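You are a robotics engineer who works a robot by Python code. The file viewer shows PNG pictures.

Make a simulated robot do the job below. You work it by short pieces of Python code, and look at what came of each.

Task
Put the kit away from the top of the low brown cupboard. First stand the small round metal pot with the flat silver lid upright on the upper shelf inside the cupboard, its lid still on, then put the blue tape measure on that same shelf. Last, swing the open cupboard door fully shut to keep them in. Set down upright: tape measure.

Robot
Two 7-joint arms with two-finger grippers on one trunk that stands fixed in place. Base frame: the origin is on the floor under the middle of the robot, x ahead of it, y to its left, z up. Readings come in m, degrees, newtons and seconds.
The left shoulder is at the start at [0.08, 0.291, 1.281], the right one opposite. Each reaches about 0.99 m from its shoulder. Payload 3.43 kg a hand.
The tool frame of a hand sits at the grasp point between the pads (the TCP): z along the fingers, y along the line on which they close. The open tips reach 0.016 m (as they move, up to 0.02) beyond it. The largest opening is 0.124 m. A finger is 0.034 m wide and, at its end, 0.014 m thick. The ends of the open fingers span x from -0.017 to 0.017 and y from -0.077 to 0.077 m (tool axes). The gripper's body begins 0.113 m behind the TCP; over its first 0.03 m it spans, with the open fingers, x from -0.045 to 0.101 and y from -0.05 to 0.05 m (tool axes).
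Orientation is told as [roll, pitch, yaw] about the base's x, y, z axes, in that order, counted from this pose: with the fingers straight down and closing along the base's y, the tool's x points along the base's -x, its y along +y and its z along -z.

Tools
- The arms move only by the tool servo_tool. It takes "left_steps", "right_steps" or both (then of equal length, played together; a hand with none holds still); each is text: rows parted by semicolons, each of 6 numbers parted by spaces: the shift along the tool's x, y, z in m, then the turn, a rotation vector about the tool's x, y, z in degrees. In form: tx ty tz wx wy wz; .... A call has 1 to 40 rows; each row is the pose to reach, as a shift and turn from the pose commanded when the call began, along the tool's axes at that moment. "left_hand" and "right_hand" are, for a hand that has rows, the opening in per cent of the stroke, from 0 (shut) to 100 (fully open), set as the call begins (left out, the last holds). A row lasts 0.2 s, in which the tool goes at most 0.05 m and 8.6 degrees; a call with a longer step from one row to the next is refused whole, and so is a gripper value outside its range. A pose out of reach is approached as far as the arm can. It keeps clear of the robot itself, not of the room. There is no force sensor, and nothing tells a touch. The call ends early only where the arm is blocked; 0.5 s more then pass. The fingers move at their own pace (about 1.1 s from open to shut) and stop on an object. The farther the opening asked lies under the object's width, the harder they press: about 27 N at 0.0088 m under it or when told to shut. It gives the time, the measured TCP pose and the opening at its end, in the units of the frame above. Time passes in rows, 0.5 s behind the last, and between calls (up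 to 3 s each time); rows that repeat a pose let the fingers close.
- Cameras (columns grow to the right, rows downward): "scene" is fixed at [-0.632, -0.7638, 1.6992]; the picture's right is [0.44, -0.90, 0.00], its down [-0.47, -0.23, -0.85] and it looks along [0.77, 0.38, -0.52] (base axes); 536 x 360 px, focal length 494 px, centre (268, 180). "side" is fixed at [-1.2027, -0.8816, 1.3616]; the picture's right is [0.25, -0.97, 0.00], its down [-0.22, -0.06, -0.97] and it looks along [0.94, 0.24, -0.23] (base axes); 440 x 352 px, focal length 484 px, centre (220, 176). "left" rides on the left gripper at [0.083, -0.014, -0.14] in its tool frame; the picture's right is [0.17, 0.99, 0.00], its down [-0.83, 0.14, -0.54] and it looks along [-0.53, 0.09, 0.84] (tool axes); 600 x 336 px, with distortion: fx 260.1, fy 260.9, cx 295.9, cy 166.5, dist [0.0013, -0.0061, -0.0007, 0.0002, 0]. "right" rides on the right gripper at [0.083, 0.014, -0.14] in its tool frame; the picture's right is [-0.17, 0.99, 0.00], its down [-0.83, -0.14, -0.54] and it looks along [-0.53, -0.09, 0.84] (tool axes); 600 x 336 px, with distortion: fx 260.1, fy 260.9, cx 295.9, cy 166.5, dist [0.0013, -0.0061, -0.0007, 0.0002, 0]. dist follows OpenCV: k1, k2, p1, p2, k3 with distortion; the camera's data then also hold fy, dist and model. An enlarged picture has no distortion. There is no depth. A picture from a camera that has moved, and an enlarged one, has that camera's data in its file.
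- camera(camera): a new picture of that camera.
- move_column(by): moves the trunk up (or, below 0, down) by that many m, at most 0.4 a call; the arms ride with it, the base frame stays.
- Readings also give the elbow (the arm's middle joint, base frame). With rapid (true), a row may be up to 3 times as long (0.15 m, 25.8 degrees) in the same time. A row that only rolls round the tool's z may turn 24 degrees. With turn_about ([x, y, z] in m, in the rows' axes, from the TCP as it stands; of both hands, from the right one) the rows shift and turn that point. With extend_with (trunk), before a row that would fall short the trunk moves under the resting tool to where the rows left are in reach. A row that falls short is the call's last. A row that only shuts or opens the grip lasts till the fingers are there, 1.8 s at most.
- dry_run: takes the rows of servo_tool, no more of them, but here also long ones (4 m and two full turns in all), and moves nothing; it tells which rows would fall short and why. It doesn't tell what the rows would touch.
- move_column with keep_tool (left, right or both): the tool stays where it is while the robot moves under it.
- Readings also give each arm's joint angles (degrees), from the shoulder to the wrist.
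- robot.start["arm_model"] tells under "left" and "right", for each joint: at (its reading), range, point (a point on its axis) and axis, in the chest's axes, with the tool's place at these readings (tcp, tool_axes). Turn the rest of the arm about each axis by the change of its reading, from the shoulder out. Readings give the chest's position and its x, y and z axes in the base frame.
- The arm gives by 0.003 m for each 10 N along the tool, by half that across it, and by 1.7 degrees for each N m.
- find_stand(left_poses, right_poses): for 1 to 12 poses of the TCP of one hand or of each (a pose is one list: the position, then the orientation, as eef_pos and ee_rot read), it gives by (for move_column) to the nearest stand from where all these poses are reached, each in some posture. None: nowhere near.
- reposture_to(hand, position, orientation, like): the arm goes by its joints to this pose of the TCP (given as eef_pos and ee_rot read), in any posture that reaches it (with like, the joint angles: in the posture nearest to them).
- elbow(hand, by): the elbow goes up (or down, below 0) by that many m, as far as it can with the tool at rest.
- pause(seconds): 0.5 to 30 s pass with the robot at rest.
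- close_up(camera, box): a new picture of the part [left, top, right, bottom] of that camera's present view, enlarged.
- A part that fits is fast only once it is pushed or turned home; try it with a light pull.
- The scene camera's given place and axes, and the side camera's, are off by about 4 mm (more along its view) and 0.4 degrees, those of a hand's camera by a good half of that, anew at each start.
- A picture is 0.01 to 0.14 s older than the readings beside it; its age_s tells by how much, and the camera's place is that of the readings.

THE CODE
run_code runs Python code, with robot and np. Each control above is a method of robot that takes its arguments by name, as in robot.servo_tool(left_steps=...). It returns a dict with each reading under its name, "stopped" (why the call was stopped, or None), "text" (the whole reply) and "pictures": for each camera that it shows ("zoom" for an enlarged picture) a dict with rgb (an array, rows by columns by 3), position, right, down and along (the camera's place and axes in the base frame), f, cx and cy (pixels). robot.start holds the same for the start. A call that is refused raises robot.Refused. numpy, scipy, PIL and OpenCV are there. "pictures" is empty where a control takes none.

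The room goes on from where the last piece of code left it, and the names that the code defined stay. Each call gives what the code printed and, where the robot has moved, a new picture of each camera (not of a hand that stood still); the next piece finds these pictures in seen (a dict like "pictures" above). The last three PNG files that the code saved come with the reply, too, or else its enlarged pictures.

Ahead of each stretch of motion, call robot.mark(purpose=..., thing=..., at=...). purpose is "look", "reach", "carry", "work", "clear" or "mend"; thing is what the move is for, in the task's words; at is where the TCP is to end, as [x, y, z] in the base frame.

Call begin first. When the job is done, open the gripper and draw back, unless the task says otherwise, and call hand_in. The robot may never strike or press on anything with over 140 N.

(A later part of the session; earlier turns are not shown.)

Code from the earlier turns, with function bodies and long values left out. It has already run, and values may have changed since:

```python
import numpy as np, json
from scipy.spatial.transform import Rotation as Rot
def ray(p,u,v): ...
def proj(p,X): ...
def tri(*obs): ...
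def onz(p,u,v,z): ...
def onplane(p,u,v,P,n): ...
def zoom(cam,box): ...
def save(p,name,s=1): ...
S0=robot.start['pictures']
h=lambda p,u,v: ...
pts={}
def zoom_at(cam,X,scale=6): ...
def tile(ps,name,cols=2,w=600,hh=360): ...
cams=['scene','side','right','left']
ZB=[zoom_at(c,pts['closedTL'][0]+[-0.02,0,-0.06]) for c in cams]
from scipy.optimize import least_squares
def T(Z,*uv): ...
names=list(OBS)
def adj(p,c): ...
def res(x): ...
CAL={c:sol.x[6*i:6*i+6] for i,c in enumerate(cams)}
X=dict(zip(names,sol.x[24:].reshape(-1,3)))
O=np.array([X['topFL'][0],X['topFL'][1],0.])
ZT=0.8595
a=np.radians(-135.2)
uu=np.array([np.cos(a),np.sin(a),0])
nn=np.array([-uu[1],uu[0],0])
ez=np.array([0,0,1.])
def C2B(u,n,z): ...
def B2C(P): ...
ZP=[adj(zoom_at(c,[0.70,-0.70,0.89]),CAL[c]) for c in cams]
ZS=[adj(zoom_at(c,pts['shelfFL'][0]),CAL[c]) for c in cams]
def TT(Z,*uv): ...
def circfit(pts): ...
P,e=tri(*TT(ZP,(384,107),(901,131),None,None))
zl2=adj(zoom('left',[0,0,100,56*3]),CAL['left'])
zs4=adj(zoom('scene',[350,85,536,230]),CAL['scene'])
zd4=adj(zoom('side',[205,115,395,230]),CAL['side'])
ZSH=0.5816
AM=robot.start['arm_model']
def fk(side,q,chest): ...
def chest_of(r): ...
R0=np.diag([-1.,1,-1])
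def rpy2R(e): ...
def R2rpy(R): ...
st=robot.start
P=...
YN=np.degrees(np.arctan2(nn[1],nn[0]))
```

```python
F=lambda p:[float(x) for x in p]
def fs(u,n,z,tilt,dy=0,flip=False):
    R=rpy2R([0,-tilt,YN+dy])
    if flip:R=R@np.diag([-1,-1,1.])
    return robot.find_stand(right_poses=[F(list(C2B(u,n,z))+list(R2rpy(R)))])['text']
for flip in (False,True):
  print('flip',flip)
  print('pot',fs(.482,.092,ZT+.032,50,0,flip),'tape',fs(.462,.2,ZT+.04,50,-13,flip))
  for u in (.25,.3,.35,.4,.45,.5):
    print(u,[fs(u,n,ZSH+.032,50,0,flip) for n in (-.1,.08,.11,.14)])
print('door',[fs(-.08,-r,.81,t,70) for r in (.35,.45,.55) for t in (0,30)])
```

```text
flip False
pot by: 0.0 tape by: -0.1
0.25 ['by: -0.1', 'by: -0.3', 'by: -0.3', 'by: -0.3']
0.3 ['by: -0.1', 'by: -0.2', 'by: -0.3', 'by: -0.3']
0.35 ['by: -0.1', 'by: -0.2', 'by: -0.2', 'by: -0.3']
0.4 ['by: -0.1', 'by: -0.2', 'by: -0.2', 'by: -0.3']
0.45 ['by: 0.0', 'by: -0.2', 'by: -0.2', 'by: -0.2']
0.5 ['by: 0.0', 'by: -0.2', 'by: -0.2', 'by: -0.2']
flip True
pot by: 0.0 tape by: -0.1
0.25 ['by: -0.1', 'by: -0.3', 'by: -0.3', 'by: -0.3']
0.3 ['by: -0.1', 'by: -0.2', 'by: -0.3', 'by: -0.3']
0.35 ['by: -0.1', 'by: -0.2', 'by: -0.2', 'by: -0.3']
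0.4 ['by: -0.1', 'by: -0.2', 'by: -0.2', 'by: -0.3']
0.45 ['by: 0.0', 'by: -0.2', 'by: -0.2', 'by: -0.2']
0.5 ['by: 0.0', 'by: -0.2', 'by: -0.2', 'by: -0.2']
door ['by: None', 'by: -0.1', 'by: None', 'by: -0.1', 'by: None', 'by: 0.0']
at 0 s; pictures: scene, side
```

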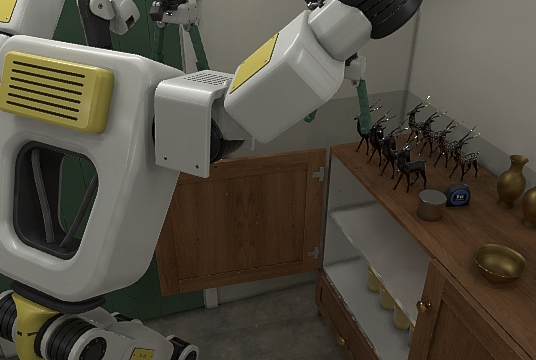

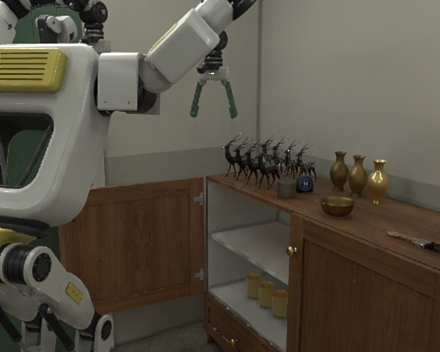

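```python
def ik(side,p,R,chest,q0,w=0.02):
    lo,hi=np.array(AM[side]['range']).T
    q0=np.clip(np.array(q0,float),lo+.01,hi-.01)
    def f(q):
        pp,RR,_=fk(side,q,chest)
        return np.r_[(pp-p)*1000,np.degrees(Rot.from_matrix(RR@R.T).as_rotvec())*3,(q-q0)*w]
    s=least_squares(f,q0,bounds=(lo,hi))
    return s.x,np.linalg.norm(s.fun[:3]),np.linalg.norm(s.fun[3:6])/3
def Rt(tilt,dy=0,roll=0):return rpy2R([0,-tilt,YN+dy])@Rot.from_euler('z',roll,degrees=True).as_matrix()
def interp(keys,dp=0.04,da=7):
    out=[]
    for (p0,Ra),(p1,Rb) in zip(keys[:-1],keys[1:]):
        rv=Rot.from_matrix(Ra.T@Rb).as_rotvec()
        n=max(1,int(np.ceil(max(np.linalg.norm(p1-p0)/dp,np.degrees(np.linalg.norm(rv))/da))))
        for k in range(1,n+1):out.append((p0+(p1-p0)*k/n,Ra@Rot.from_rotvec(rv*k/n).as_matrix()))
    return out
def simulate(side,keys,chest,q,every=False):
    for i in range(len(keys)-1):
        for p,R in interp(keys[i:i+2]):
            q,e,ea=ik(side,p,R,chest,q)
            if every or e>2 or ea>1:print('   ',np.round(q),round(e,1),round(ea,1))
        P=fk(side,q,chest)[2]
        print(i+1,np.round(q),'elbow',B2C(P[3]),'wrist',B2C(P[5]))
    return q
ch=chest_of(st)
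for dz in (-.25,-.3):
    ch2=(ch[0]+[0,0,dz],ch[1])
    p0,Ra,_=fk('right',st['right_joint angles'],ch2)
    t=52
    keys=[(p0,Ra),(C2B(.482,-.03,.96),Rt(t)),(C2B(.482,.092,ZT+.032),Rt(t)),(C2B(.45,-.12,.92),Rt(t)),(C2B(.35,-.12,.64),Rt(t)),(C2B(.33,.10,.614),Rt(t)),(C2B(.35,-.12,.64),Rt(t)),(C2B(.44,-.1,.96),Rt(t)),(C2B(.462,.2,.9),Rt(t,-13)),(C2B(.45,-.12,.92),Rt(t)),(C2B(.45,-.12,.64),Rt(t)),(C2B(.45,.10,.62),Rt(t))]
    simulate('right',keys,ch2,st['right_joint angles'])
sd=adj(S0['side'],CAL['side']);sc=adj(S0['scene'],CAL['scene'])
print('knee',tri((sd,107,329),(sc,184,356)),'upper joint',onplane(sd,13,263,[0,-0.1,0],np.array([0,1.,0])))
```

```text
84. -21. 172.] 12.8 9.7
1 [ 15. 111.  33. 127. -84. -21. 172.] elbow [ 0.8055 -0.2606  1.1724] wrist [ 0.5198 -0.201   1.1228]
    [  5. 110.  39. 123. -84. -27. 172.] 8.8 6.6
    [ -6. 110.  46. 118. -84. -32. 172.] 4.6 3.4
2 [-20. 110.  53. 107. -76. -37. 165.] elbow [ 0.7563 -0.213   1.1186] wrist [ 0.4821 -0.1011  1.0423]
    [-15. 108.  53. 120. -84. -35. 172.] 6.8 5.1
    [ -7. 106.  48. 126. -84. -32. 172.] 12.3 9.3
    [  2. 104.  43. 131. -84. -28. 172.] 17.7 13.4
    [ 11. 103.  38. 137. -84. -25. 172.] 23.3 17.5
    [ 30. 147. -19. 144. -22. -28. 172.] 26.0 20.5
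3 [ 30. 147. -19. 144. -22. -28. 172.] elbow [ 0.7367 -0.3826  1.3468] wrist [ 0.5437 -0.2724  1.0736]
    [ 20. 147. -19. 144. -15. -36. 172.] 26.9 20.8
    [  9. 147. -18. 144.  -8. -47. 172.] 26.1 20.7
    [ -3. 147. -16. 144.  -1. -59. 172.] 22.5 20.5
    [-13. 147. -12. 143.   3. -69. 172.] 19.9 20.5
    [-66. 106.  75. 137. -60. -70. 172.] 22.6 19.6
    [-66. 111.  67. 133. -53. -74. 172.] 20.1 18.4
    [-66. 117.  61. 129. -47. -76. 172.] 17.7 17.3
    [-66. 122.  55. 124. -40. -77. 172.] 15.6 16.5
4 [-66. 122.  55. 124. -40. -77. 172.] elbow [ 0.6611 -0.1751  0.9931] wrist [ 0.4289 -0.2974  0.7744]
    [-66. 123.  59. 118. -45. -70. 172.] 13.5 13.9
    [-66. 124.  62. 111. -49. -65. 172.] 11.0 11.1
    [-66. 127.  63. 104. -52. -60. 172.] 8.1 7.9
    [-66. 130.  64.  95. -53. -56. 172.] 4.7 4.5
5 [-66. 136.  61.  79. -47. -48. 167.] elbow [ 0.5667 -0.1721  0.9902] wrist [ 0.3301 -0.0931  0.7648]
    [-66. 130.  64.  95. -53. -56. 172.] 4.7 4.5
    [-66. 127.  63. 104. -52. -60. 172.] 8.1 7.9
    [-66. 124.  62. 111. -49. -65. 172.] 11.0 11.1
    [-66. 123.  59. 118. -45. -70. 172.] 13.5 13.9
    [-66. 122.  55. 124. -40. -77. 172.] 15.6 16.5
6 [-66. 122.  55. 124. -40. -77. 172.] elbow [ 0.6611 -0.1751  0.9931] wrist [ 0.4289 -0.2974  0.7744]
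    [-66. 117.  62. 128. -47. -76. 172.] 17.7 17.3
    [-66. 112.  68. 132. -54. -73. 172.] 20.1 18.4
    [-66. 107.  76. 135. -61. -68. 172.] 22.7 19.6
    [-66. 103.  85. 138. -68. -61. 172.] 25.2 20.6
    [-66. 100.  96. 139. -76. -51. 172.] 27.3 21.4
    [-59.  99. 100. 139. -84. -40. 172.] 28.6 21.8
    [-19. 100.  64. 138. -84. -30. 172.] 28.7 21.6
    [  4. 105.  46. 137. -84. -21. 172.] 28.1 20.9
    [ 15. 111.  39. 134. -84. -13. 172.] 26.6 19.6
7 [ 15. 111.  39. 134. -84. -13. 172.] elbow [ 0.8049 -0.2622  1.1764] wrist [ 0.5124 -0.2415  1.1356]
    [  8. 112.  42. 129. -84. -18. 172.] 22.5 16.9
    [ -0. 113.  46. 123. -84. -22. 172.] 18.6 14.0
    [ -8. 114.  50. 116. -84. -26. 172.] 14.8 11.0
    [-16. 116.  54. 109. -84. -29. 172.] 10.8 7.8
    [-23. 118.  59. 101. -84. -33. 172.] 6.3 4.3
8 [-35. 125.  61.  73. -72. -33. 160.] elbow [ 0.6485 -0.1838  1.1248] wrist [0.4186 0.0119 1.0508]
    [-27. 117.  62. 100. -84. -35. 172.] 5.7 3.8
    [-22. 114.  59. 108. -84. -33. 172.] 10.1 7.2
    [-15. 111.  55. 116. -84. -31. 172.] 14.0 10.4
    [ -8. 108.  50. 123. -84. -29. 172.] 17.7 13.4
    [ -0. 106.  45. 129. -84. -26. 172.] 21.4 16.2
    [  9. 104.  39. 136. -84. -24. 172.] 25.2 18.9
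    [ 30. 147. -19. 144. -22. -28. 172.] 26.0 20.5
9 [ 30. 147. -19. 144. -22. -28. 172.] elbow [ 0.7367 -0.3826  1.3468] wrist [ 0.5437 -0.2724  1.0736]
    [ 22. 147. -21. 144. -16. -35. 172.] 26.9 19.8
    [ 12. 147. -22. 144.  -9. -43. 172.] 26.8 18.6
    [  1. 147. -21. 144.  -2. -54. 172.] 24.6 17.2
    [-10. 147. -19. 144.   3. -65. 172.] 18.6 15.9
    [-19. 147. -16. 143.   7. -73. 172.] 14.5 14.9
10 [-64. 128.  24. 128.  76. -98.  82.] elbow [ 0.636  -0.1723  0.9894] wrist [ 0.4501 -0.3131  0.7908]
    [-66. 128.  25. 123.  84. -97.  74.] 5.3 3.1
    [-66. 129.  24. 118.  84. -95.  75.] 14.6 7.8
    [-66. 130.  21. 113.  84. -93.  78.] 25.5 12.5
11 [-64. 117.  58.  93. -36. -52. 155.] elbow [ 0.6901 -0.1801  1.0023] wrist [ 0.4501 -0.0931  0.7708]
    [ 21. 122.  31. 126. -84.  -3. 172.] 3.9 2.9
    [ 20. 120.  31. 125. -84.  -8. 172.] 7.7 5.7
    [ 20. 118.  31. 124. -84. -14. 172.] 11.2 8.4
1 [ 20. 118.  31. 124. -84. -14. 172.] elbow [ 0.7941 -0.2796  1.1685] wrist [ 0.5115 -0.2028  1.125 ]
    [ 12. 116.  35. 120. -84. -19. 172.] 7.6 5.7
    [  4. 115.  40. 116. -84. -25. 172.] 3.8 2.8
2 [ -5. 116.  38. 106. -75. -29. 166.] elbow [ 0.7508 -0.2289  1.1217] wrist [ 0.4821 -0.1011  1.0423]
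    [ -1. 113.  44. 118. -84. -27. 172.] 6.5 4.9
    [  6. 112.  40. 123. -84. -23. 172.] 11.9 9.0
    [ 12. 112.  37. 128. -84. -19. 172.] 17.3 13.0
    [ 18. 111.  35. 133. -84. -14. 172.] 22.9 17.0
    [ 24. 112.  34. 137. -84.  -9. 172.] 28.8 20.9
3 [ 24. 112.  34. 137. -84.  -9. 172.] elbow [ 0.8199 -0.2777  1.1346] wrist [ 0.5268 -0.2576  1.0985]
    [ 15. 105.  39. 139. -84. -17. 172.] 30.3 22.3
    [ 22. 147. -17. 144. -16. -35. 172.] 26.8 22.2
    [ 11. 147. -17. 144. -10. -45. 172.] 26.3 22.2
    [ -0. 147. -15. 144.  -3. -57. 172.] 23.7 22.1
    [-10. 147. -11. 143.   1. -67. 172.] 21.5 22.1
    [-19. 147.  -7. 140.   3. -71. 172.] 20.6 22.3
    [-66. 111.  71. 133. -55. -72. 172.] 22.1 19.9
    [-66. 116.  64. 129. -49. -75. 172.] 19.5 18.7
4 [-66. 116.  64. 129. -49. -75. 172.] elbow [ 0.6954 -0.1816  0.9497] wrist [ 0.4385 -0.2939  0.7671]
    [-66. 118.  68. 123. -54. -68. 172.] 16.9 15.8
    [-66. 120.  71. 115. -58. -63. 172.] 13.9 12.5
    [-66. 123.  73. 108. -61. -59. 172.] 10.3 8.8
    [-66. 127.  73.  99. -63. -57. 172.] 5.9 4.8
5 [-66. 132.  71.  83. -55. -51. 165.] elbow [ 0.5918 -0.1699  0.9485] wrist [ 0.3301 -0.0931  0.7648]
    [-66. 127.  73.  99. -63. -57. 172.] 5.9 4.8
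    [-66. 123.  73. 108. -61. -59. 172.] 10.3 8.8
    [-66. 120.  71. 115. -58. -63. 172.] 13.9 12.5
    [-66. 118.  68. 123. -54. -68. 172.] 16.9 15.8
    [-66. 116.  64. 129. -49. -75. 172.] 19.5 18.7
6 [-66. 116.  64. 129. -49. -75. 172.] elbow [ 0.6954 -0.1816  0.9497] wrist [ 0.4385 -0.2939  0.7671]
    [-66. 111.  71. 133. -56. -72. 172.] 22.1 19.9
    [-66. 107.  80. 136. -63. -66. 172.] 24.8 21.1
    [-66. 103.  89. 138. -71. -57. 172.] 27.3 22.1
    [-66. 101. 100. 139. -80. -47. 172.] 29.3 22.7
    [-45. 101.  88. 138. -84. -36. 172.] 30.2 22.9
    [-14. 104.  61. 137. -84. -26. 172.] 30.0 22.6
    [  4. 109.  48. 135. -84. -17. 172.] 29.1 21.6
    [ 14. 115.  42. 132. -84. -10. 172.] 27.3 20.1
    [ 20. 120.  38. 129. -84.  -4. 172.] 24.8 18.1
7 [ 20. 120.  38. 129. -84.  -4. 172.] elbow [ 0.7866 -0.2858  1.1844] wrist [ 0.4964 -0.2436  1.1439]
    [ 14. 120.  39. 124. -84.  -9. 172.] 20.9 15.5
    [  8. 120.  40. 119. -84. -14. 172.] 17.1 12.8
    [  1. 120.  43. 113. -84. -18. 172.] 13.5 10.0
    [ -6. 121.  46. 106. -84. -22. 172.] 9.6 6.9
    [-13. 123.  50.  99. -84. -26. 172.] 5.3 3.6
8 [-26. 129.  53.  71. -73. -27. 161.] elbow [ 0.6405 -0.1952  1.1141] wrist [0.4187 0.0119 1.0508]
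    [-16. 121.  53.  98. -84. -28. 172.] 5.0 3.4
    [-10. 119.  49. 106. -84. -25. 172.] 9.4 6.8
    [ -3. 117.  45. 113. -84. -23. 172.] 13.3 9.9
    [  3. 115.  42. 120. -84. -20. 172.] 17.0 12.8
    [ 10. 114.  39. 126. -84. -17. 172.] 20.7 15.6
    [ 17. 113.  36. 132. -84. -13. 172.] 24.6 18.3
    [ 24. 112.  34. 137. -84.  -9. 172.] 28.8 20.9
9 [ 24. 112.  34. 137. -84.  -9. 172.] elbow [ 0.8199 -0.2777  1.1346] wrist [ 0.5268 -0.2576  1.0985]
    [ 33. 147. -18. 144. -24. -25. 172.] 25.5 20.8
    [ 25. 147. -20. 144. -18. -31. 172.] 26.6 20.1
    [ 16. 147. -21. 144. -12. -39. 172.] 27.0 19.2
    [  6. 147. -21. 144.  -5. -49. 172.] 26.0 17.8
    [ -5. 147. -20. 144.   1. -61. 172.] 21.6 16.4
    [-15. 147. -17. 144.   6. -71. 172.] 15.1 15.3
10 [ -55.  126.   21.  135.   75. -101.   79.] elbow [ 0.6496 -0.1718  0.9768] wrist [ 0.4501 -0.3131  0.7908]
    [-66. 121.  37. 123.  84. -98.  60.] 8.0 5.0
    [-66. 123.  35. 117.  84. -97.  62.] 17.1 9.8
    [-66. 125.  33. 112.  84. -96.  64.] 28.1 14.7
    [-66. 127.  30. 107.  84. -94.  67.] 41.4 19.4
11 [-60. 114.  63.  97. -45. -52. 156.] elbow [ 0.7086 -0.1842  0.9683] wrist [ 0.4502 -0.0931  0.7708]
knee (array([ 0.1222, -0.1282,  0.4982]), [0.0104, 0.0104]) upper joint [-0.2492 -0.1     0.8834]
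at 0 s; pictures: none, as the robot has not moved
```

```python
import time
def mk(side):
    m=AM[side];A=np.array(m['axis']);A/=np.linalg.norm(A,axis=1)[:,None]
    K=np.array([[[0,-a[2],a[1]],[a[2],0,-a[0]],[-a[1],a[0],0]] for a in A])
    return np.array(m['point']),A,K,K@K,np.array(m['at']),np.array(m['tcp']),np.array(m['tool_axes']).T,np.array(m['range'])
MD={s:mk(s) for s in ('left','right')}
def fkj(side,q,chest):
    Pt,A,K,K2,at,tcp,TR,rg=MD[side];cp,cR=chest
    R=cR.copy();t=cp.copy();P=np.zeros((7,3));Ax=np.zeros((7,3));d=np.radians(np.array(q)-at)
    for i in range(7):
        P[i]=R@Pt[i]+t;Ax[i]=R@A[i]
        R=R@(np.eye(3)+np.sin(d[i])*K[i]+(1-np.cos(d[i]))*K2[i]);t=P[i]-R@Pt[i]
    p=R@tcp+t
    J=np.r_[np.cross(Ax,p-P).T,Ax.T]
    return p,R@TR,P,J
def logR(R):
    v=np.array([R[2,1]-R[1,2],R[0,2]-R[2,0],R[1,0]-R[0,1]])/2;s=np.linalg.norm(v);c=(np.trace(R)-1)/2
    return v if s<1e-9 else v/s*np.arctan2(s,c)
def ikf(side,p,R,chest,q,it=40):
    rg=MD[side][7];q=np.array(q,float);W=np.array([1,1,1,.25,.25,.25])
    for k in range(it):
        pp,RR,P,J=fkj(side,q,chest);e=np.r_[p-pp,logR(R@RR.T)]*W
        if np.linalg.norm(e)<2e-4:return q,True
        J=J*W[:,None];free=np.ones(7,bool)
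        for _ in range(3):
            Jf=J*free;dq=np.degrees(Jf.T@np.linalg.solve(Jf@Jf.T+1e-4*np.eye(6),e))
            bad=((q<=rg[:,0])&(dq<0))|((q>=rg[:,1])&(dq>0))
            if not bad.any():break
            free&=~bad
        dq*=min(1,25/max(np.abs(dq).max(),1e-9));q=np.clip(q+dq,rg[:,0],rg[:,1])
    return q,False
def margin(side,q):rg=MD[side][7];return np.minimum(q-rg[:,0],rg[:,1]-q).min()
def swivel(side,q,chest):
    P=fkj(side,q,chest)[2];d=P[5]-P[1];d/=np.linalg.norm(d);e=P[3]-P[1];e-=d*(e@d)
    dn=-ez+d*d[2];dn/=np.linalg.norm(dn);o=np.cross(dn,d)*(1 if side=='right' else -1)
    return np.degrees(np.arctan2(-(e@o),e@dn))
rng=np.random.default_rng(0)
def family(side,p,R,chest,N=120):
    rg=MD[side][7];out={}
    for i in range(N):
        q,ok=ikf(side,p,R,chest,rng.uniform(rg[:,0],rg[:,1]))
        if ok:
            sw=swivel(side,q,chest);key=(q[1]>0 , q[5]>0,int(np.floor(sw/20)))
            if key not in out or margin(side,q)>margin(side,out[key]):out[key]=q
    return [out[k] for k in sorted(out)]
ch2=(ch[0]+[0,0,-.27],ch[1])
print('start swivel',swivel('right',st['right_joint angles'],ch))
t0=time.time()
for roll,t in ((0,52),(180,60)):
  for nm,P_,dy in (('pot',(.482,.092,ZT+.032),0),('out',(.42,-.09,.92),0),('low',(.40,-.09,.64),0),('shelf',(.35,.10,.614),0)):
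    print(roll,nm)
    for q in family('right',C2B(*P_),Rt(t,dy,roll),ch2):
        if margin('right',q)>3:print('   sw',round(swivel('right',q,ch2)),np.round(q),'m',round(margin('right',q)),'elb',np.round(B2C(fkj('right',q,ch2)[2][3]),2))
print(time.time()-t0)
```

```text
start swivel -127.29931350187262
0 pot
   sw 79 [ 113.  -14.   64.  107.   75.  -34. -124.] m 9 elb [ 0.29 -0.33  0.98]
   sw 85 [ 117.  -15.   70.  107.   70.  -31. -126.] m 8 elb [ 0.28 -0.34  1.01]
   sw 113 [ 138.  -17.   98.  110.   47.  -22. -136.] m 6 elb [ 0.29 -0.36  1.13]
   sw 138 [ 158.  -10.  123.  111.   24.  -16. -147.] m 12 elb [ 0.36 -0.36  1.24]
   sw 147 [ 164.   -5.  132.  111.   15.  -15. -151.] m 6 elb [ 0.39 -0.36  1.27]
   sw -110 [-15. 112.  49. 106. -77. -35. 165.] m 7 elb [ 0.76 -0.22  1.11]
   sw -40 [  65.   52.  -15.  108.   62. -108.   -9.] m 7 elb [ 0.69 -0.22  0.83]
   sw -21 [  60.   36.   11.  111.   12. -103.   15.] m 12 elb [ 0.63 -0.26  0.76]
   sw -18 [  60.   33.   15.  112.    4. -103.   19.] m 12 elb [ 0.62 -0.26  0.75]
   sw 5 [  72.   17.   37.  109.  -57. -107.   49.] m 8 elb [ 0.5  -0.27  0.76]
0 out
   sw -142 [   2.  143.   31.  136.  -80.  -18. -144.] m 4 elb [ 0.63 -0.28  1.28]
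0 low
   sw 23 [ 40. -14.   8. 122.  77. -48. -60.] m 7 elb [ 0.46 -0.55  0.65]
   sw -108 [ 105.   55. -130.  122.   79. -102.   62.] m 5 elb [ 0.65 -0.18  0.93]
   sw -80 [ 60.  62. -66. 124.  26. -96.  81.] m 19 elb [ 0.74 -0.24  0.84]
   sw -64 [ 40.  52. -31. 124. -13. -96.  97.] m 19 elb [ 0.75 -0.29  0.77]
   sw -58 [ 37.  47. -22. 124. -27. -96. 103.] m 19 elb [ 0.75 -0.31  0.75]
   sw -34 [  36.   26.    2.  122.  -76. -101.  120.] m 8 elb [ 0.66 -0.38  0.67]
0 shelf
   sw 22 [ 59.  -4.  21.  84.  48. -46. -32.] m 19 elb [ 0.43 -0.41  0.69]
   sw 40 [ 66. -14.  38.  84.  44. -38. -47.] m 9 elb [ 0.37 -0.43  0.72]
   sw 118 [ 117.  -19.  126.   88.    4.  -19. -105.] m 4 elb [ 0.27 -0.37  0.98]
   sw 128 [ 122.  -15.  136.   88.   -2.  -18. -113.] m 8 elb [ 0.28 -0.34  1.01]
   sw -127 [-62. 133.  58.  83. -49. -48. 169.] m 3 elb [ 0.59 -0.17  0.99]
   sw -111 [105.  52. -99.  83. -49. -56. 155.] m 17 elb [ 0.62 -0.18  0.94]
   sw -80 [ 74.  52. -54.  85. -37. -68. 119.] m 47 elb [ 0.66 -0.21  0.84]
   sw -74 [ 69.  51. -46.  86. -31. -70. 110.] m 45 elb [ 0.67 -0.22  0.82]
   sw -43 [ 52.  35. -22.  87.  20. -72.  44.] m 43 elb [ 0.64 -0.3   0.73]
   sw -34 [ 52.  30. -18.  86.  31. -70.  29.] m 45 elb [ 0.61 -0.31  0.71]
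   sw -19 [ 52.  20.  -9.  84.  43. -65.   7.] m 41 elb [ 0.57 -0.34  0.69]
   sw 1 [ 54.   8.   5.  83.  49. -56. -14.] m 31 elb [ 0.5  -0.38  0.68]
180 pot
   sw 58 [ 95. -10.  46. 111.  79. -47.  69.] m 5 elb [ 0.31 -0.33  0.88]
   sw 63 [ 98. -12.  51. 111.  75. -46.  68.] m 9 elb [ 0.3  -0.34  0.89]
   sw 130 [151. -14. 119. 115.  22. -29.  40.] m 9 elb [ 0.32 -0.37  1.2 ]
   sw 148 [162.  -5. 135. 115.   7. -27.  32.] m 8 elb [ 0.38 -0.36  1.26]
   sw -145 [  3. 135.   4. 114. -49. -35.   1.] m 12 elb [ 0.69 -0.26  1.24]
   sw -132 [  0. 124.  16. 113. -59. -39.  -4.] m 23 elb [ 0.73 -0.24  1.19]
   sw -117 [ -9. 114.  36. 112. -71. -44. -10.] m 13 elb [ 0.75 -0.22  1.13]
   sw -22 [  54.   34.   17.  115.   -7.  -95. -148.] m 20 elb [ 0.64 -0.28  0.74]
   sw -9 [  62.   24.   30.  113.  -53.  -97. -123.] m 18 elb [ 0.57 -0.28  0.74]
180 out
180 low
   sw 12 [ 31.  -8.  -0. 122.  68. -43. 139.] m 15 elb [ 0.53 -0.56  0.63]
   sw 25 [ 32. -19.  10. 122.  57. -40. 135.] m 4 elb [ 0.48 -0.6   0.65]
   sw -102 [  96.   62. -113.  124.   24.  -99.  -76.] m 16 elb [ 0.7  -0.19  0.92]
   sw -92 [ 77.  64. -86. 124.   1. -98. -67.] m 17 elb [ 0.73 -0.21  0.88]
   sw -77 [ 52.  57. -48. 123. -34. -99. -53.] m 16 elb [ 0.74 -0.26  0.81]
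   sw 1 [ 31.   1.  -9. 121.  78. -46. 142.] m 6 elb [ 0.57 -0.52  0.63]
180 shelf
   sw 20 [ 54.  -5.  21.  85.  40. -38. 154.] m 18 elb [ 0.45 -0.43  0.68]
   sw 22 [ 55.  -6.  23.  85.  40. -37. 153.] m 17 elb [ 0.44 -0.44  0.68]
   sw 122 [116. -19. 134.  88. -12. -22.  78.] m 4 elb [ 0.27 -0.36  0.97]
   sw -145 [-56. 143.  37.  84. -47. -51.   6.] m 4 elb [ 0.53 -0.18  1.02]
   sw -134 [ 119.   43. -131.   84.  -46.  -56.   -4.] m 16 elb [ 0.56 -0.17  0.99]
   sw -103 [ 95.  54. -91.  86. -33. -68. -41.] m 47 elb [ 0.64 -0.19  0.91]
   sw -99 [ 90.  55. -85.  87. -29. -69. -48.] m 46 elb [ 0.65 -0.19  0.89]
   sw -61 [  57.   44.  -43.   87.   26.  -69. -122.] m 46 elb [ 0.66 -0.26  0.76]
   sw -52 [  54.   39.  -35.   86.   35.  -67. -136.] m 36 elb [ 0.65 -0.28  0.74]
   sw -38 [  51.   31.  -25.   85.   43.  -62. -154.] m 18 elb [ 0.62 -0.32  0.71]
4.507371425628662
at 0 s; pictures: none, as the robot has not moved
```

```python
def track(side,path,chest,q,steps=6):
    # follow poses, with null-space push away from the joint limits
    rg=MD[side][7];mid=rg.mean(1);half=(rg[:,1]-rg[:,0])/2;Q=[];OK=[]
    q=np.array(q,float)
    for p,R in path:
        q,ok=ikf(side,p,R,chest,q)
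        for k in range(steps):
            J=fkj(side,q,chest)[3];nv=np.linalg.svd(J)[2][-1]
            cost=lambda x:np.sum(np.exp(-np.minimum(x-rg[:,0],rg[:,1]-x)/8))
            c=[cost(q+s*nv) for s in (-2.5,0,2.5)];i=int(np.argmin(c))
            if i==1:break
            q2,ok2=ikf(side,p,R,chest,q+(i-1)*2.5*nv)
            if ok2 or not ok:q,ok=q2,ok2
        Q.append(q.copy());OK.append(ok)
    return np.array(Q),np.array(OK)
t0=time.time()
for dz in (-.2,-.27,-.35):
  ch2=(ch[0]+[0,0,dz],ch[1])
  for roll,t in ((0,40),(0,52),(180,45),(180,60),(180,75)):
    R=Rt(t,0,roll)
    keys=[(C2B(.482,.092,ZT+.032),R),(C2B(.46,-.08,.915),R),(C2B(.38,-.08,.66),R),(C2B(.36,.10,.614),R)]
    path=[keys[0]]+interp(keys,0.03)
    best=[]
    for q in family('right',*keys[0],ch2,40):
        Q,OK=track('right',path,ch2,q)
        if OK.all() and np.abs(np.diff(Q,axis=0)).max()<30:best.append((min(margin('right',x) for x in Q),Q))
    best.sort(key=lambda b:-b[0])
    if best:
        m,Q=best[0];print(dz,roll,t,'margin',round(m),np.round(Q[0]),np.round(Q[6]),np.round(Q[-1]),'sw',[round(swivel('right',Q[i],ch2)) for i in (0,6,15,-1)],[round(b[0]) for b in best])
    else:print(dz,roll,t,None)
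print(time.time()-t0)
```

```text
-0.2 0 40 None
-0.2 0 52 None
-0.2 180 45 margin 5 [ -7. 122.  21. 105. -57. -24. -11.] [  1. 136.  21. 136. -71. -23.  29.] [-60. 141.  39.  76. -38. -33.  -4.] sw [-130, -141, -140, -144] [5, 5]
-0.2 180 60 margin 2 [  44.   39.    5.  114.   25.  -87. -162.] [  39.   35.    8.  142.  -14. -111. -125.] [ 73.  51. -75.  80.   3. -66. -77.] sw [-33, -34, -94, -90] [2]
-0.2 180 75 margin 0 [ 55.  -3.  30. 116.  36. -52. 139.] [ 50. -18.  13. 144.  73. -46.  98.] [ 52. -13.  39.  74.  16.  -5. 157.] sw [19, 30, 15, 34] [0, 0, 0, 0]
-0.27 0 40 None
-0.27 0 52 None
-0.27 180 45 margin 5 [  2. 126.  18. 104. -61. -16. -11.] [ 12. 137.  21. 134. -72. -12.  23.] [-53. 136.  44.  83. -47. -34.  -6.] sw [-130, -138, -142, -137] [5, 5]
-0.27 180 60 None
-0.27 180 75 None
-0.35 0 40 None
-0.35 0 52 None
-0.35 180 45 margin 4 [ 12. 140.   5. 101. -52.  -2.  -9.] [ 22. 140.  23. 129. -74.  -1.  14.] [-45. 132.  50.  88. -57. -33.  -7.] sw [-143, -135, -142, -129] [4, 4, 4]
-0.35 180 60 None
-0.35 180 75 None
69.60586619377136
at 0 s; pictures: none, as the robot has not moved
```

```python
def evalpath(keys,chest,seed,pr=True,tag=''):
    path=[keys[0]]+interp(keys,0.04)
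    q,ok=ikf('right',*keys[0],chest,seed)
    Q,OK=track('right',[keys[0]]*3+path,chest,q,4);Q=Q[3:];OK=OK[3:]
    ms=[margin('right',x) for x in Q];i=int(np.argmin(ms))
    if pr:print(tag,'ok' if OK.all() else 'FAIL','m',round(ms[i]),'at',i,'/',len(Q),np.round(Q[i]),'first',np.round(Q[0]),'last',np.round(Q[-1]),'step',round(np.abs(np.diff(Q,axis=0)).max()))
    return Q,OK
t0=time.time()
for dz in (-.2,-.27):
  ch2=(ch[0]+[0,0,dz],ch[1])
  for roll,t,seed in ((0,52,[60,45,-10,108,30,-90,10]),(180,55,[44,39,5,114,25,-87,-162]),(180,70,[44,39,5,114,25,-87,-162]),(180,48,[-7,122,21,105,-57,-24,-11])):
    for y in (25,45):
      keys=[(C2B(.482,.092,ZT+.032),Rt(t,y*.7,roll)),(C2B(.44,-.075,.915),Rt(t,y,roll)),(C2B(.36,-.08,.66),Rt(t,y,roll)),(C2B(.34,.10,.614),Rt(t,y*.7,roll))]
      evalpath(keys,ch2,seed,tag=f'{dz} {roll} {t} {y}')
print(time.time()-t0)
```

```text
-0.2 0 52 25 ok m 3 at 5 / 18 [  46.   19.   19.  140.   26. -112.  -18.] first [ 60.  14.  33. 112.  22. -94. -31.] last [ 44.  16.   9.  82.   5. -50.  15.] step 21
-0.2 0 52 45 FAIL m 0 at 4 / 18 [  73.   -9.   56.  131.    0. -115.  -55.] first [  72.    6.   49.  108.   16. -100.  -55.] last [ 108.   -7.  123.   80.   20.  -48. -134.] step 39
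-0.2 180 55 25 FAIL m 0 at 2 / 18 [  94.  -10.   86.  122.  -84. -104. -172.] first [  73.    5.   61.  110.  -65.  -93. -158.] last [ 59.  53. -51.  82.  -3. -48. -97.] step 45
-0.2 180 55 45 FAIL m 0 at 0 / 18 [  92.    2.   83.  102.  -84. -102. -172.] first [  92.    2.   83.  102.  -84. -102. -172.] last [  45.   48.  -24.   81.  -11.  -33. -118.] step 68
-0.2 180 70 25 FAIL m 0 at 5 / 18 [-61.  83.  78. 144. -22. -65. -67.] first [  43.   22.   40.  116.  -42.  -63. -140.] last [-66. 143.  22.  80.   7. -61. -27.] step 88
-0.2 180 70 45 ok m 6 at 5 / 18 [  1.  53.  47. 138. -49. -31. -92.] first [  39.   33.   44.  110.  -64.  -44. -123.] last [  45.   49.  -40.   78.   17.  -22. -120.] step 11
-0.2 180 48 25 ok m 6 at 5 / 18 [ 19. 117.   6. 138. -54. -32. -17.] first [  7. 108.  12. 108. -45. -25. -41.] last [-58. 137.  31.  81. -16. -34. -25.] step 14
-0.2 180 48 45 ok m 11 at 5 / 18 [ 63. 104. -31. 133. -45. -17. -56.] first [ 24. 102.  -2. 105. -39. -15. -62.] last [ 68.  59. -59.  80. -19. -31. -90.] step 11
-0.27 0 52 25 FAIL m 0 at 4 / 18 [  63.    8.   32.  135.    0. -115.  -15.] first [  68.   17.   34.  112.    4. -102.  -17.] last [ 46.  18.   9.  90.   2. -61.  18.] step 84
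-0.27 0 52 45 FAIL m 0 at 2 / 18 [  78.    4.   49.  120.    0. -115.  -44.] first [  78.   10.   47.  109.    4. -107.  -42.] last [ 116.   -9.  120.   88.   31.  -47. -143.] step 32
-0.27 180 55 25 FAIL m 0 at 2 / 18 [ 103.   -9.   82.  122.  -84. -115. -172.] first [  85.    4.   62.  110.  -66. -104. -163.] last [ 63.  57. -47.  91. -15. -53. -88.] step 43
-0.27 180 55 45 FAIL m 0 at 0 / 18 [ 104.    3.   81.  101.  -84. -115. -172.] first [ 104.    3.   81.  101.  -84. -115. -172.] last [  44.   46.  -11.   89.  -23.  -41. -118.] step 66
-0.27 180 70 25 FAIL m 0 at 2 / 18 [  94.  -12.   85.  128.  -84.  -91. -172.] first [  71.    6.   60.  116.  -68.  -80. -152.] last [  48.   48.  -39.   89.   26.  -46. -125.] step 57
-0.27 180 70 45 FAIL m 0 at 0 / 18 [  92.   -0.   83.  109.  -84.  -87. -172.] first [  92.   -0.   83.  109.  -84.  -87. -172.] last [  40.   51.  -27.   89.    9.  -29. -123.] step 80
-0.27 180 48 25 ok m 7 at 6 / 18 [ 20. 121.  11. 137. -57. -26. -14.] first [ 16. 114.   9. 107. -49. -18. -37.] last [-50. 131.  36.  88. -24. -35. -29.] step 12
-0.27 180 48 45 ok m 11 at 7 / 18 [ 45. 104. -15. 133. -45. -20. -53.] first [ 28. 108.   0. 105. -44.  -9. -57.] last [ 75.  64. -60.  87. -28. -34. -83.] step 10
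2.713270425796509
at 0 s; pictures: none, as the robot has not moved
```

```python
def show(Q,OK,chest,side='right',step=1):
    for i in range(0,len(Q),step):
        p,R,P,J=fkj(side,Q[i],chest)
        print(i,OK[i],np.round(Q[i]),'m',round(margin(side,Q[i])),'tcp',np.round(B2C(p),2),'wr',np.round(B2C(P[5]),2),'el',np.round(B2C(P[3]),2))
for dz in (-.2,-.27):
  ch2=(ch[0]+[0,0,dz],ch[1])
  for roll,t in ((0,45),(0,52),(180,52),(180,60),(180,68)):
    seed=[28,108,0,105,-44,-9,-57+(180 if roll==0 else 0)]
    for y in (45,60):
      keys=[(C2B(.482,.092,ZT+.032),Rt(t,35,roll)),(C2B(.44,-.075,.915),Rt(t,y,roll)),(C2B(.36,-.08,.66),Rt(t,y,roll)),(C2B(.33,.10,.614),Rt(t,30,roll))]
      evalpath(keys,ch2,seed,tag=f'pot {dz} {roll} {t} {y}')
      keys=[(C2B(.462,.2,.9),Rt(t,-13,roll)),(C2B(.45,.1,.92),Rt(t,0,roll)),(C2B(.42,-.075,.92),Rt(t,y,roll)),(C2B(.42,-.08,.66),Rt(t,y,roll)),(C2B(.44,.10,.62),Rt(t,25,roll))]
      evalpath(keys,ch2,[-26,129,53,71,-73,-27,161-roll],tag=f'   tape')
```

```text
pot -0.2 0 45 45 ok m 12 at 5 / 18 [ 52. 106. -21. 132. -46. -14. 126.] first [ 21. 103.   1. 102. -40.  -9. 115.] last [ 73.  57. -62.  78. -24. -33.  95.] step 10
   tape ok m 7 at 3 / 23 [-20. 118.  47.  99. -71. -27. 165.] first [-40. 126.  62.  68. -70. -27. 158.] last [ 54.  67. -44.  86. -24. -33.  94.] step 12
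pot -0.2 0 45 60 ok m 19 at 5 / 18 [ 71. 104. -39. 125. -44.  -0. 106.] first [ 21. 103.   1. 102. -40.  -9. 115.] last [ 75.  58. -66.  78. -24. -32.  96.] step 13
   tape ok m 7 at 3 / 25 [-20. 118.  47.  99. -71. -27. 165.] first [-40. 126.  62.  68. -70. -27. 158.] last [ 61.  69. -55.  86. -22. -31.  98.] step 12
pot -0.2 0 52 45 ok m 9 at 5 / 18 [ 81. 103. -50. 135. -43. -21. 119.] first [ 48.  97. -24. 106. -36. -15. 109.] last [ 64.  57. -56.  81. -11. -34.  86.] step 11
   tape ok m 5 at 3 / 23 [-27. 115.  55. 103. -73. -38. 167.] first [-44. 123.  68.  74. -70. -39. 159.] last [ 37.  59. -23.  88. -13. -35.  77.] step 12
pot -0.2 0 52 60 ok m 17 at 5 / 18 [ 89. 105. -61. 127. -35.  -3. 101.] first [ 48.  97. -24. 106. -36. -15. 109.] last [ 65.  57. -57.  81. -11. -34.  86.] step 11
   tape ok m 5 at 3 / 25 [-27. 115.  55. 103. -73. -38. 167.] first [-44. 123.  68.  74. -70. -39. 159.] last [ 40.  62. -29.  88. -12. -34.  81.] step 12
pot -0.2 180 52 45 ok m 9 at 5 / 18 [ 82. 103. -50. 135. -43. -21. -61.] first [ 46.  97. -22. 106. -35. -15. -70.] last [ 70.  59. -65.  81. -10. -34. -90.] step 11
   tape ok m 10 at 10 / 23 [ 59. 103. -29. 134. -42. -23. -57.] first [-33. 129.  45.  75. -63. -29. -12.] last [ 51.  68. -49.  88.  -8. -33. -90.] step 16
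pot -0.2 180 52 60 ok m 17 at 5 / 18 [ 88. 106. -60. 127. -35.  -3. -79.] first [ 46.  97. -22. 106. -35. -15. -70.] last [ 69.  58. -64.  81. -10. -34. -90.] step 11
   tape ok m 17 at 12 / 25 [ 78. 104. -49. 127. -35.  -5. -76.] first [-33. 129.  45.  75. -63. -29. -12.] last [ 53.  69. -52.  88.  -8. -33. -89.] step 18
pot -0.2 180 60 45 ok m 7 at 5 / 18 [105. 105. -79. 137. -31. -27. -72.] first [ 66.  98. -49. 110. -20. -20. -75.] last [ 65.  58. -66.  81.   6. -33. -97.] step 11
   tape ok m 7 at 10 / 23 [ 72. 105. -51. 137. -24. -29. -67.] first [-35. 127.  47.  80. -63. -40.  -9.] last [ 49.  67. -55.  88.  10. -33. -96.] step 33
pot -0.2 180 60 60 ok m 15 at 5 / 18 [105. 108. -81. 129. -25.  -5. -86.] first [ 66.  98. -49. 110. -20. -20. -75.] last [ 65.  58. -67.  81.   6. -33. -97.] step 10
   tape ok m 15 at 11 / 25 [-11.  73.  54. 129. -49. -17. -83.] first [-35. 127.  47.  80. -63. -40.  -9.] last [  37.   62.  -35.   88.    6.  -32. -105.] step 15
pot -0.2 180 68 45 ok m 6 at 5 / 18 [ 95. 108. -84. 138.  -5. -30. -86.] first [ 72.  99. -64. 111.  -3. -22. -81.] last [  61.   55.  -67.   78.   21.  -30. -104.] step 12
   tape ok m 6 at 10 / 23 [-10.  66.  47. 138. -39. -33. -85.] first [-39. 126.  49.  83. -62. -52.  -8.] last [  30.   55.  -27.   86.   17.  -26. -118.] step 20
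pot -0.2 180 68 60 ok m 15 at 5 / 18 [ 98. 110. -87. 129.  -5.  -5. -93.] first [ 72.  99. -64. 111.  -3. -22. -81.] last [  60.   55.  -67.   78.   21.  -30. -104.] step 9
   tape ok m 14 at 10 / 25 [ -2.  64.  44. 130. -42. -27. -90.] first [-39. 126.  49.  83. -62. -52.  -8.] last [  34.   58.  -34.   86.   19.  -27. -113.] step 22
pot -0.27 0 45 45 ok m 13 at 7 / 18 [ 38. 106.  -7. 131. -47. -17. 129.] first [ 25. 108.   3. 101. -46.  -3. 119.] last [-47. 128.  32.  87. -14. -23. 137.] step 19
   tape ok m 7 at 3 / 23 [ -8. 123.  39.  97. -72. -18. 165.] first [-28. 130.  52.  66. -72. -19. 158.] last [ 64.  73. -50.  93. -33. -33. 104.] step 12
pot -0.27 0 45 60 ok m 19 at 7 / 18 [ 58. 103. -26. 125. -43.  -3. 108.] first [ 25. 108.   3. 101. -46.  -3. 119.] last [ 85.  63. -71.  85. -33. -33. 105.] step 9
   tape ok m 7 at 3 / 25 [ -8. 123.  39.  97. -72. -18. 165.] first [-28. 130.  52.  66. -72. -19. 158.] last [ 75.  75. -64.  93. -30. -32. 107.] step 12
pot -0.27 0 52 45 ok m 10 at 6 / 18 [ 64. 104. -28. 134. -46. -18. 126.] first [ 40. 103.  -9. 106. -42. -10. 115.] last [ 66.  61. -49.  88. -22. -38.  90.] step 11
   tape ok m 4 at 3 / 23 [-11. 120.  43. 102. -74. -29. 168.] first [-32. 126.  60.  72. -73. -32. 160.] last [ 47.  72. -36.  96. -20. -37.  94.] step 13
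pot -0.27 0 52 60 ok m 16 at 7 / 18 [ 96. 101. -64. 128. -40.  -7. 102.] first [ 40. 103.  -9. 106. -42. -10. 115.] last [ 72.  63. -60.  88. -21. -37.  95.] step 11
   tape ok m 4 at 3 / 25 [-11. 120.  43. 102. -74. -29. 168.] first [-32. 126.  60.  72. -73. -32. 160.] last [ 47.  72. -35.  96. -20. -37.  94.] step 13
pot -0.27 180 52 45 ok m 10 at 6 / 18 [ 63. 105. -28. 134. -45. -18. -54.] first [ 39. 104. -10. 106. -40. -10. -64.] last [ 68.  62. -53.  88. -22. -38. -88.] step 11
   tape ok m 10 at 12 / 23 [ 65. 101. -34. 134. -44. -23. -57.] first [-24. 131.  41.  74. -67. -23. -13.] last [ 52.  74. -43.  96. -19. -36. -83.] step 13
pot -0.27 180 52 60 ok m 16 at 7 / 18 [ 96. 101. -64. 128. -40.  -7. -78.] first [ 39. 104. -10. 106. -40. -10. -64.] last [ 76.  64. -65.  89. -20. -37. -83.] step 12
   tape ok m 16 at 0 / 25 [-24. 131.  41.  74. -67. -23. -13.] first [-24. 131.  41.  74. -67. -23. -13.] last [ 58.  75. -50.  96. -17. -36. -81.] step 13
pot -0.27 180 60 45 ok m 7 at 6 / 18 [ 97. 103. -64. 137. -39. -26. -64.] first [ 75.  98. -44. 110. -35. -17. -72.] last [ 67.  63. -61.  90.  -3. -38. -94.] step 13
   tape ok m 7 at 11 / 23 [ 81. 104. -49. 137. -36. -26. -62.] first [-26. 129.  43.  80. -67. -35. -10.] last [ 43.  72. -41.  97.  -0. -37. -93.] step 17
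pot -0.27 180 60 60 ok m 15 at 6 / 18 [113. 106. -79. 129. -34.  -5. -81.] first [ 75.  98. -44. 110. -35. -17. -72.] last [ 67.  63. -61.  90.  -3. -38. -94.] step 10
   tape ok m 14 at 13 / 25 [100. 106. -68. 130. -31.  -6. -80.] first [-26. 129.  43.  80. -67. -35. -10.] last [ 43.  72. -41.  97.  -0. -37. -93.] step 18
pot -0.27 180 68 45 ok m 5 at 5 / 18 [110. 108. -75. 139. -30. -26. -70.] first [ 81. 101. -58. 113. -18. -21. -76.] last [  64.   62.  -66.   89.   15.  -36. -102.] step 13
   tape ok m 5 at 10 / 23 [ 85. 108. -55. 139. -25. -28. -67.] first [-29. 128.  44.  83. -66. -46.  -7.] last [  42.   71.  -47.   96.   18.  -35. -102.] step 27
pot -0.27 180 68 60 ok m 13 at 6 / 18 [110. 109. -86. 131. -17.  -6. -88.] first [ 81. 101. -58. 113. -18. -21. -76.] last [  64.   62.  -66.   89.   15.  -36. -102.] step 10
   tape ok m 13 at 10 / 25 [  2.  71.  52. 131. -55. -23. -77.] first [-29. 128.  44.  83. -66. -46.  -7.] last [  28.   62.  -21.   96.   11.  -33. -113.] step 21
at 0 s; pictures: none, as the robot has not moved
```

```python
CMD={s:(np.array(st[s+'_eef_pos']),rpy2R(st[s+'_ee_rot'])) for s in ('left','right')}
def rows(path,base):
    p0,Ra=base;out=[]
    for p,R in path:
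        out.append(' '.join('%.5f'%x for x in np.r_[Ra.T@(p-p0),np.degrees(Rot.from_matrix(Ra.T@R).as_rotvec())]))
    return '; '.join(out)
def dry(keys,dz=0,side='right'):
    path=[(p-dz*ez,R) for p,R in keys]
    return robot.dry_run(**{side+'_steps':rows(path,CMD[side])})
t=48
for dz in (-.2,-.25,-.3):
    p0=CMD['right'][0]+dz*ez
    keys=[(C2B(.54,-.04,.97),Rt(t,35)),(C2B(.482,.092,ZT+.032),Rt(t,35)),(C2B(.44,-.075,.915),Rt(t,50)),(C2B(.36,-.08,.66),Rt(t,50)),(C2B(.33,.10,.614),Rt(t,30)),(C2B(.38,-.07,.66),Rt(t,45)),(C2B(.42,-.06,.95),Rt(t,45)),(C2B(.44,.12,.96),Rt(t,-5)),(C2B(.462,.2,.9),Rt(t,-13)),(C2B(.45,.1,.92),Rt(t,5)),(C2B(.42,-.075,.92),Rt(t,50)),(C2B(.42,-.08,.66),Rt(t,50)),(C2B(.44,.10,.62),Rt(t,25))]
    r=dry(keys,dz);print(dz,r['text'])
print(r.keys())
za=zoom('side',[170,0,260,125]);zb=zoom('scene',[300,0,430,150]);zc=zoom('scene',[110,0,230,90])
save(za,'a.png',2);save(zb,'b.png',2);save(zc,'c.png',2)
```

```text
-0.2 every row is in reach
-0.25 every row is in reach
-0.3 every row is in reach
dict_keys(['stopped', 'text', 'every row is in reach', 'pictures'])
at 0 s; pictures: scene, side, a.png, b.png, c.png
```

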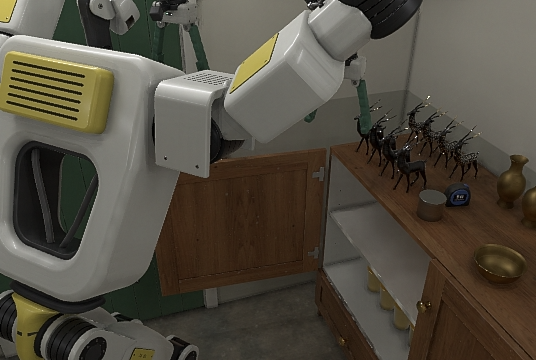

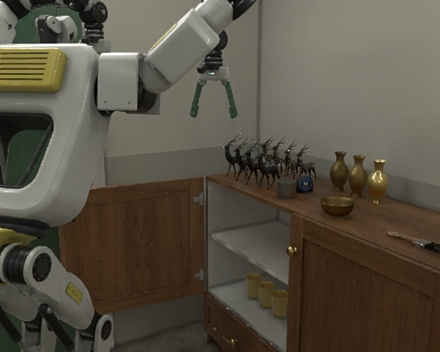

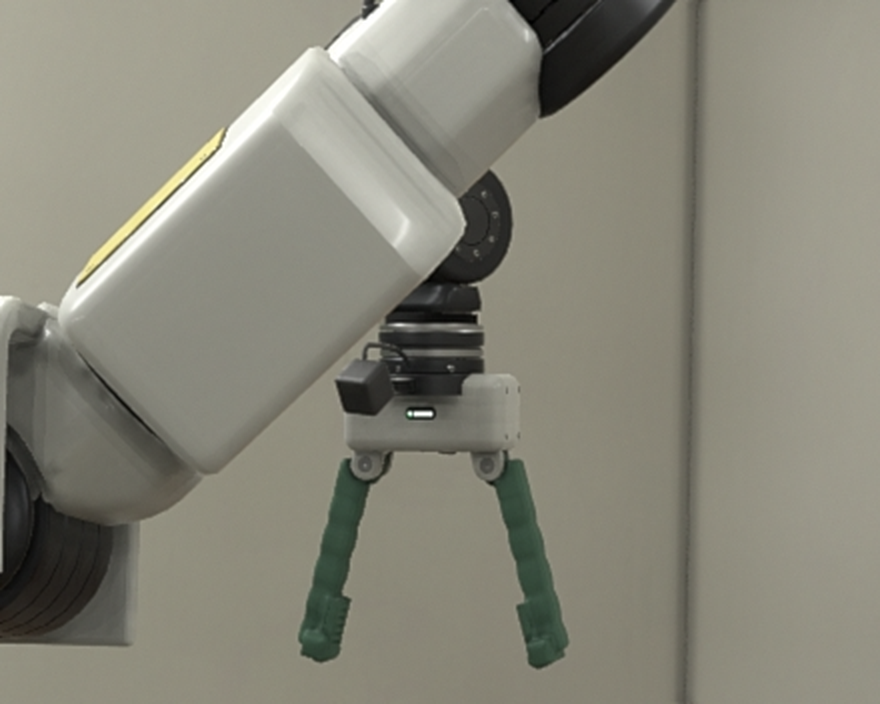

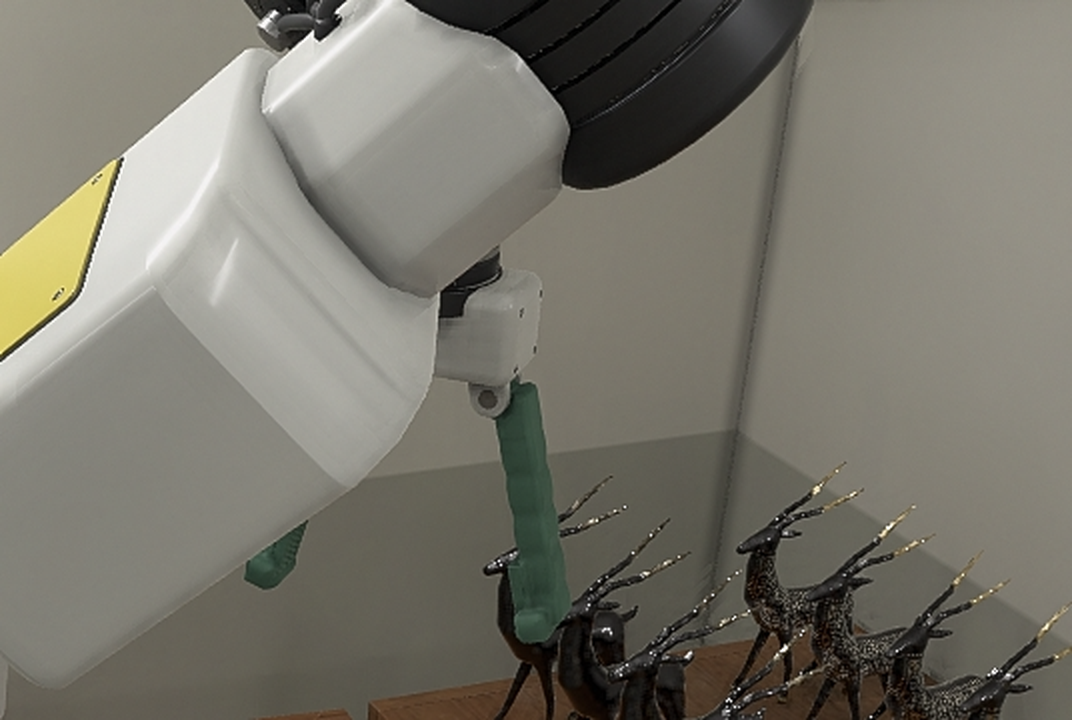

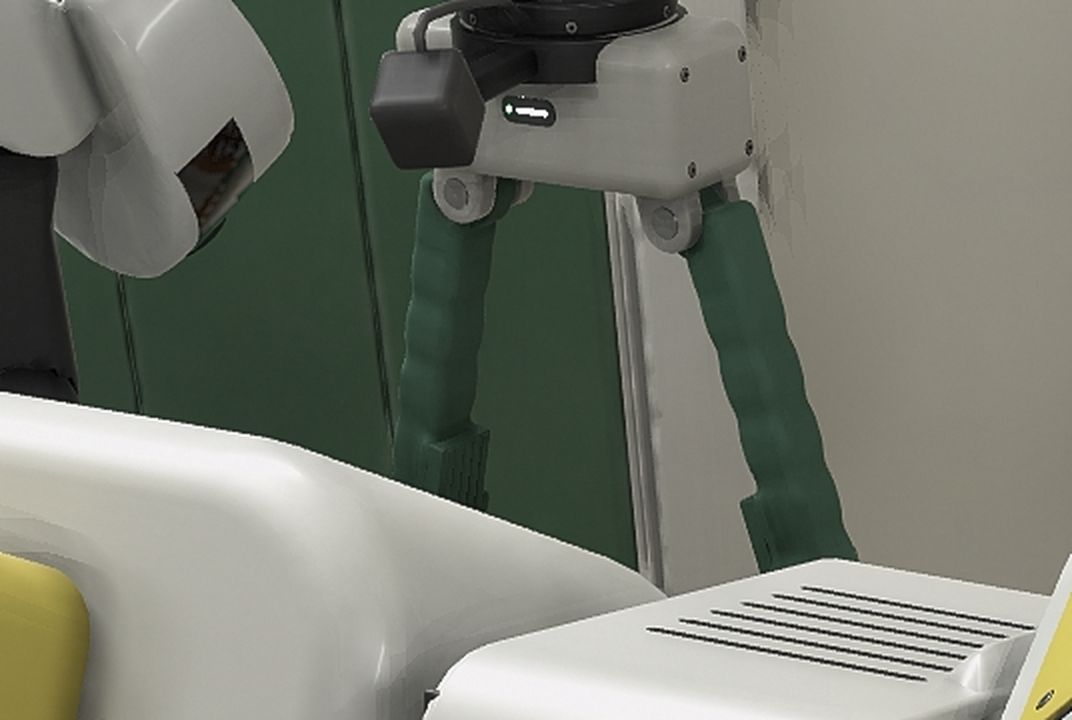

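```python
POT=C2B(.482,.092,ZT+.031)
robot.mark(purpose='reach',thing='small round metal pot',at=F(POT))
r=robot.move_column(by=-0.25)
print(r['text'])
```

```text
time_s: 3.7
left_eef_pos: [0.3955, -0.0283, 0.9861]
left_ee_rot: [-0.2, 11.2, 0.0]
left_finger_gap: 0.124
left_joint angles: [169.3, 1.0, -83.4, 101.7, -83.6, 49.5, -163.3]
left_elbow: [0.429, 0.2659, 1.2755]
right_eef_pos: [0.4134, -0.4327, 0.9462]
right_ee_rot: [0.0, 0.1, -0.1]
right_finger_gap: 0.1239
right_joint angles: [40.7, 129.1, 22.6, 132.1, -74.1, 41.7, 146.4]
right_elbow: [0.1615, -0.5804, 1.2859]
trunk travel left (down, up): [-0.187, 0.404]
chest position: [0.1154, 0.0001, 1.0473]
chest axes: [[0.7533, 0.0, -0.6576], [0.0, 1.0, 0.0001], [0.6576, -0.0001, 0.7533]]
the left hand was carried 0.042 m aside
at 4 s; pictures: scene, right, left, side
```

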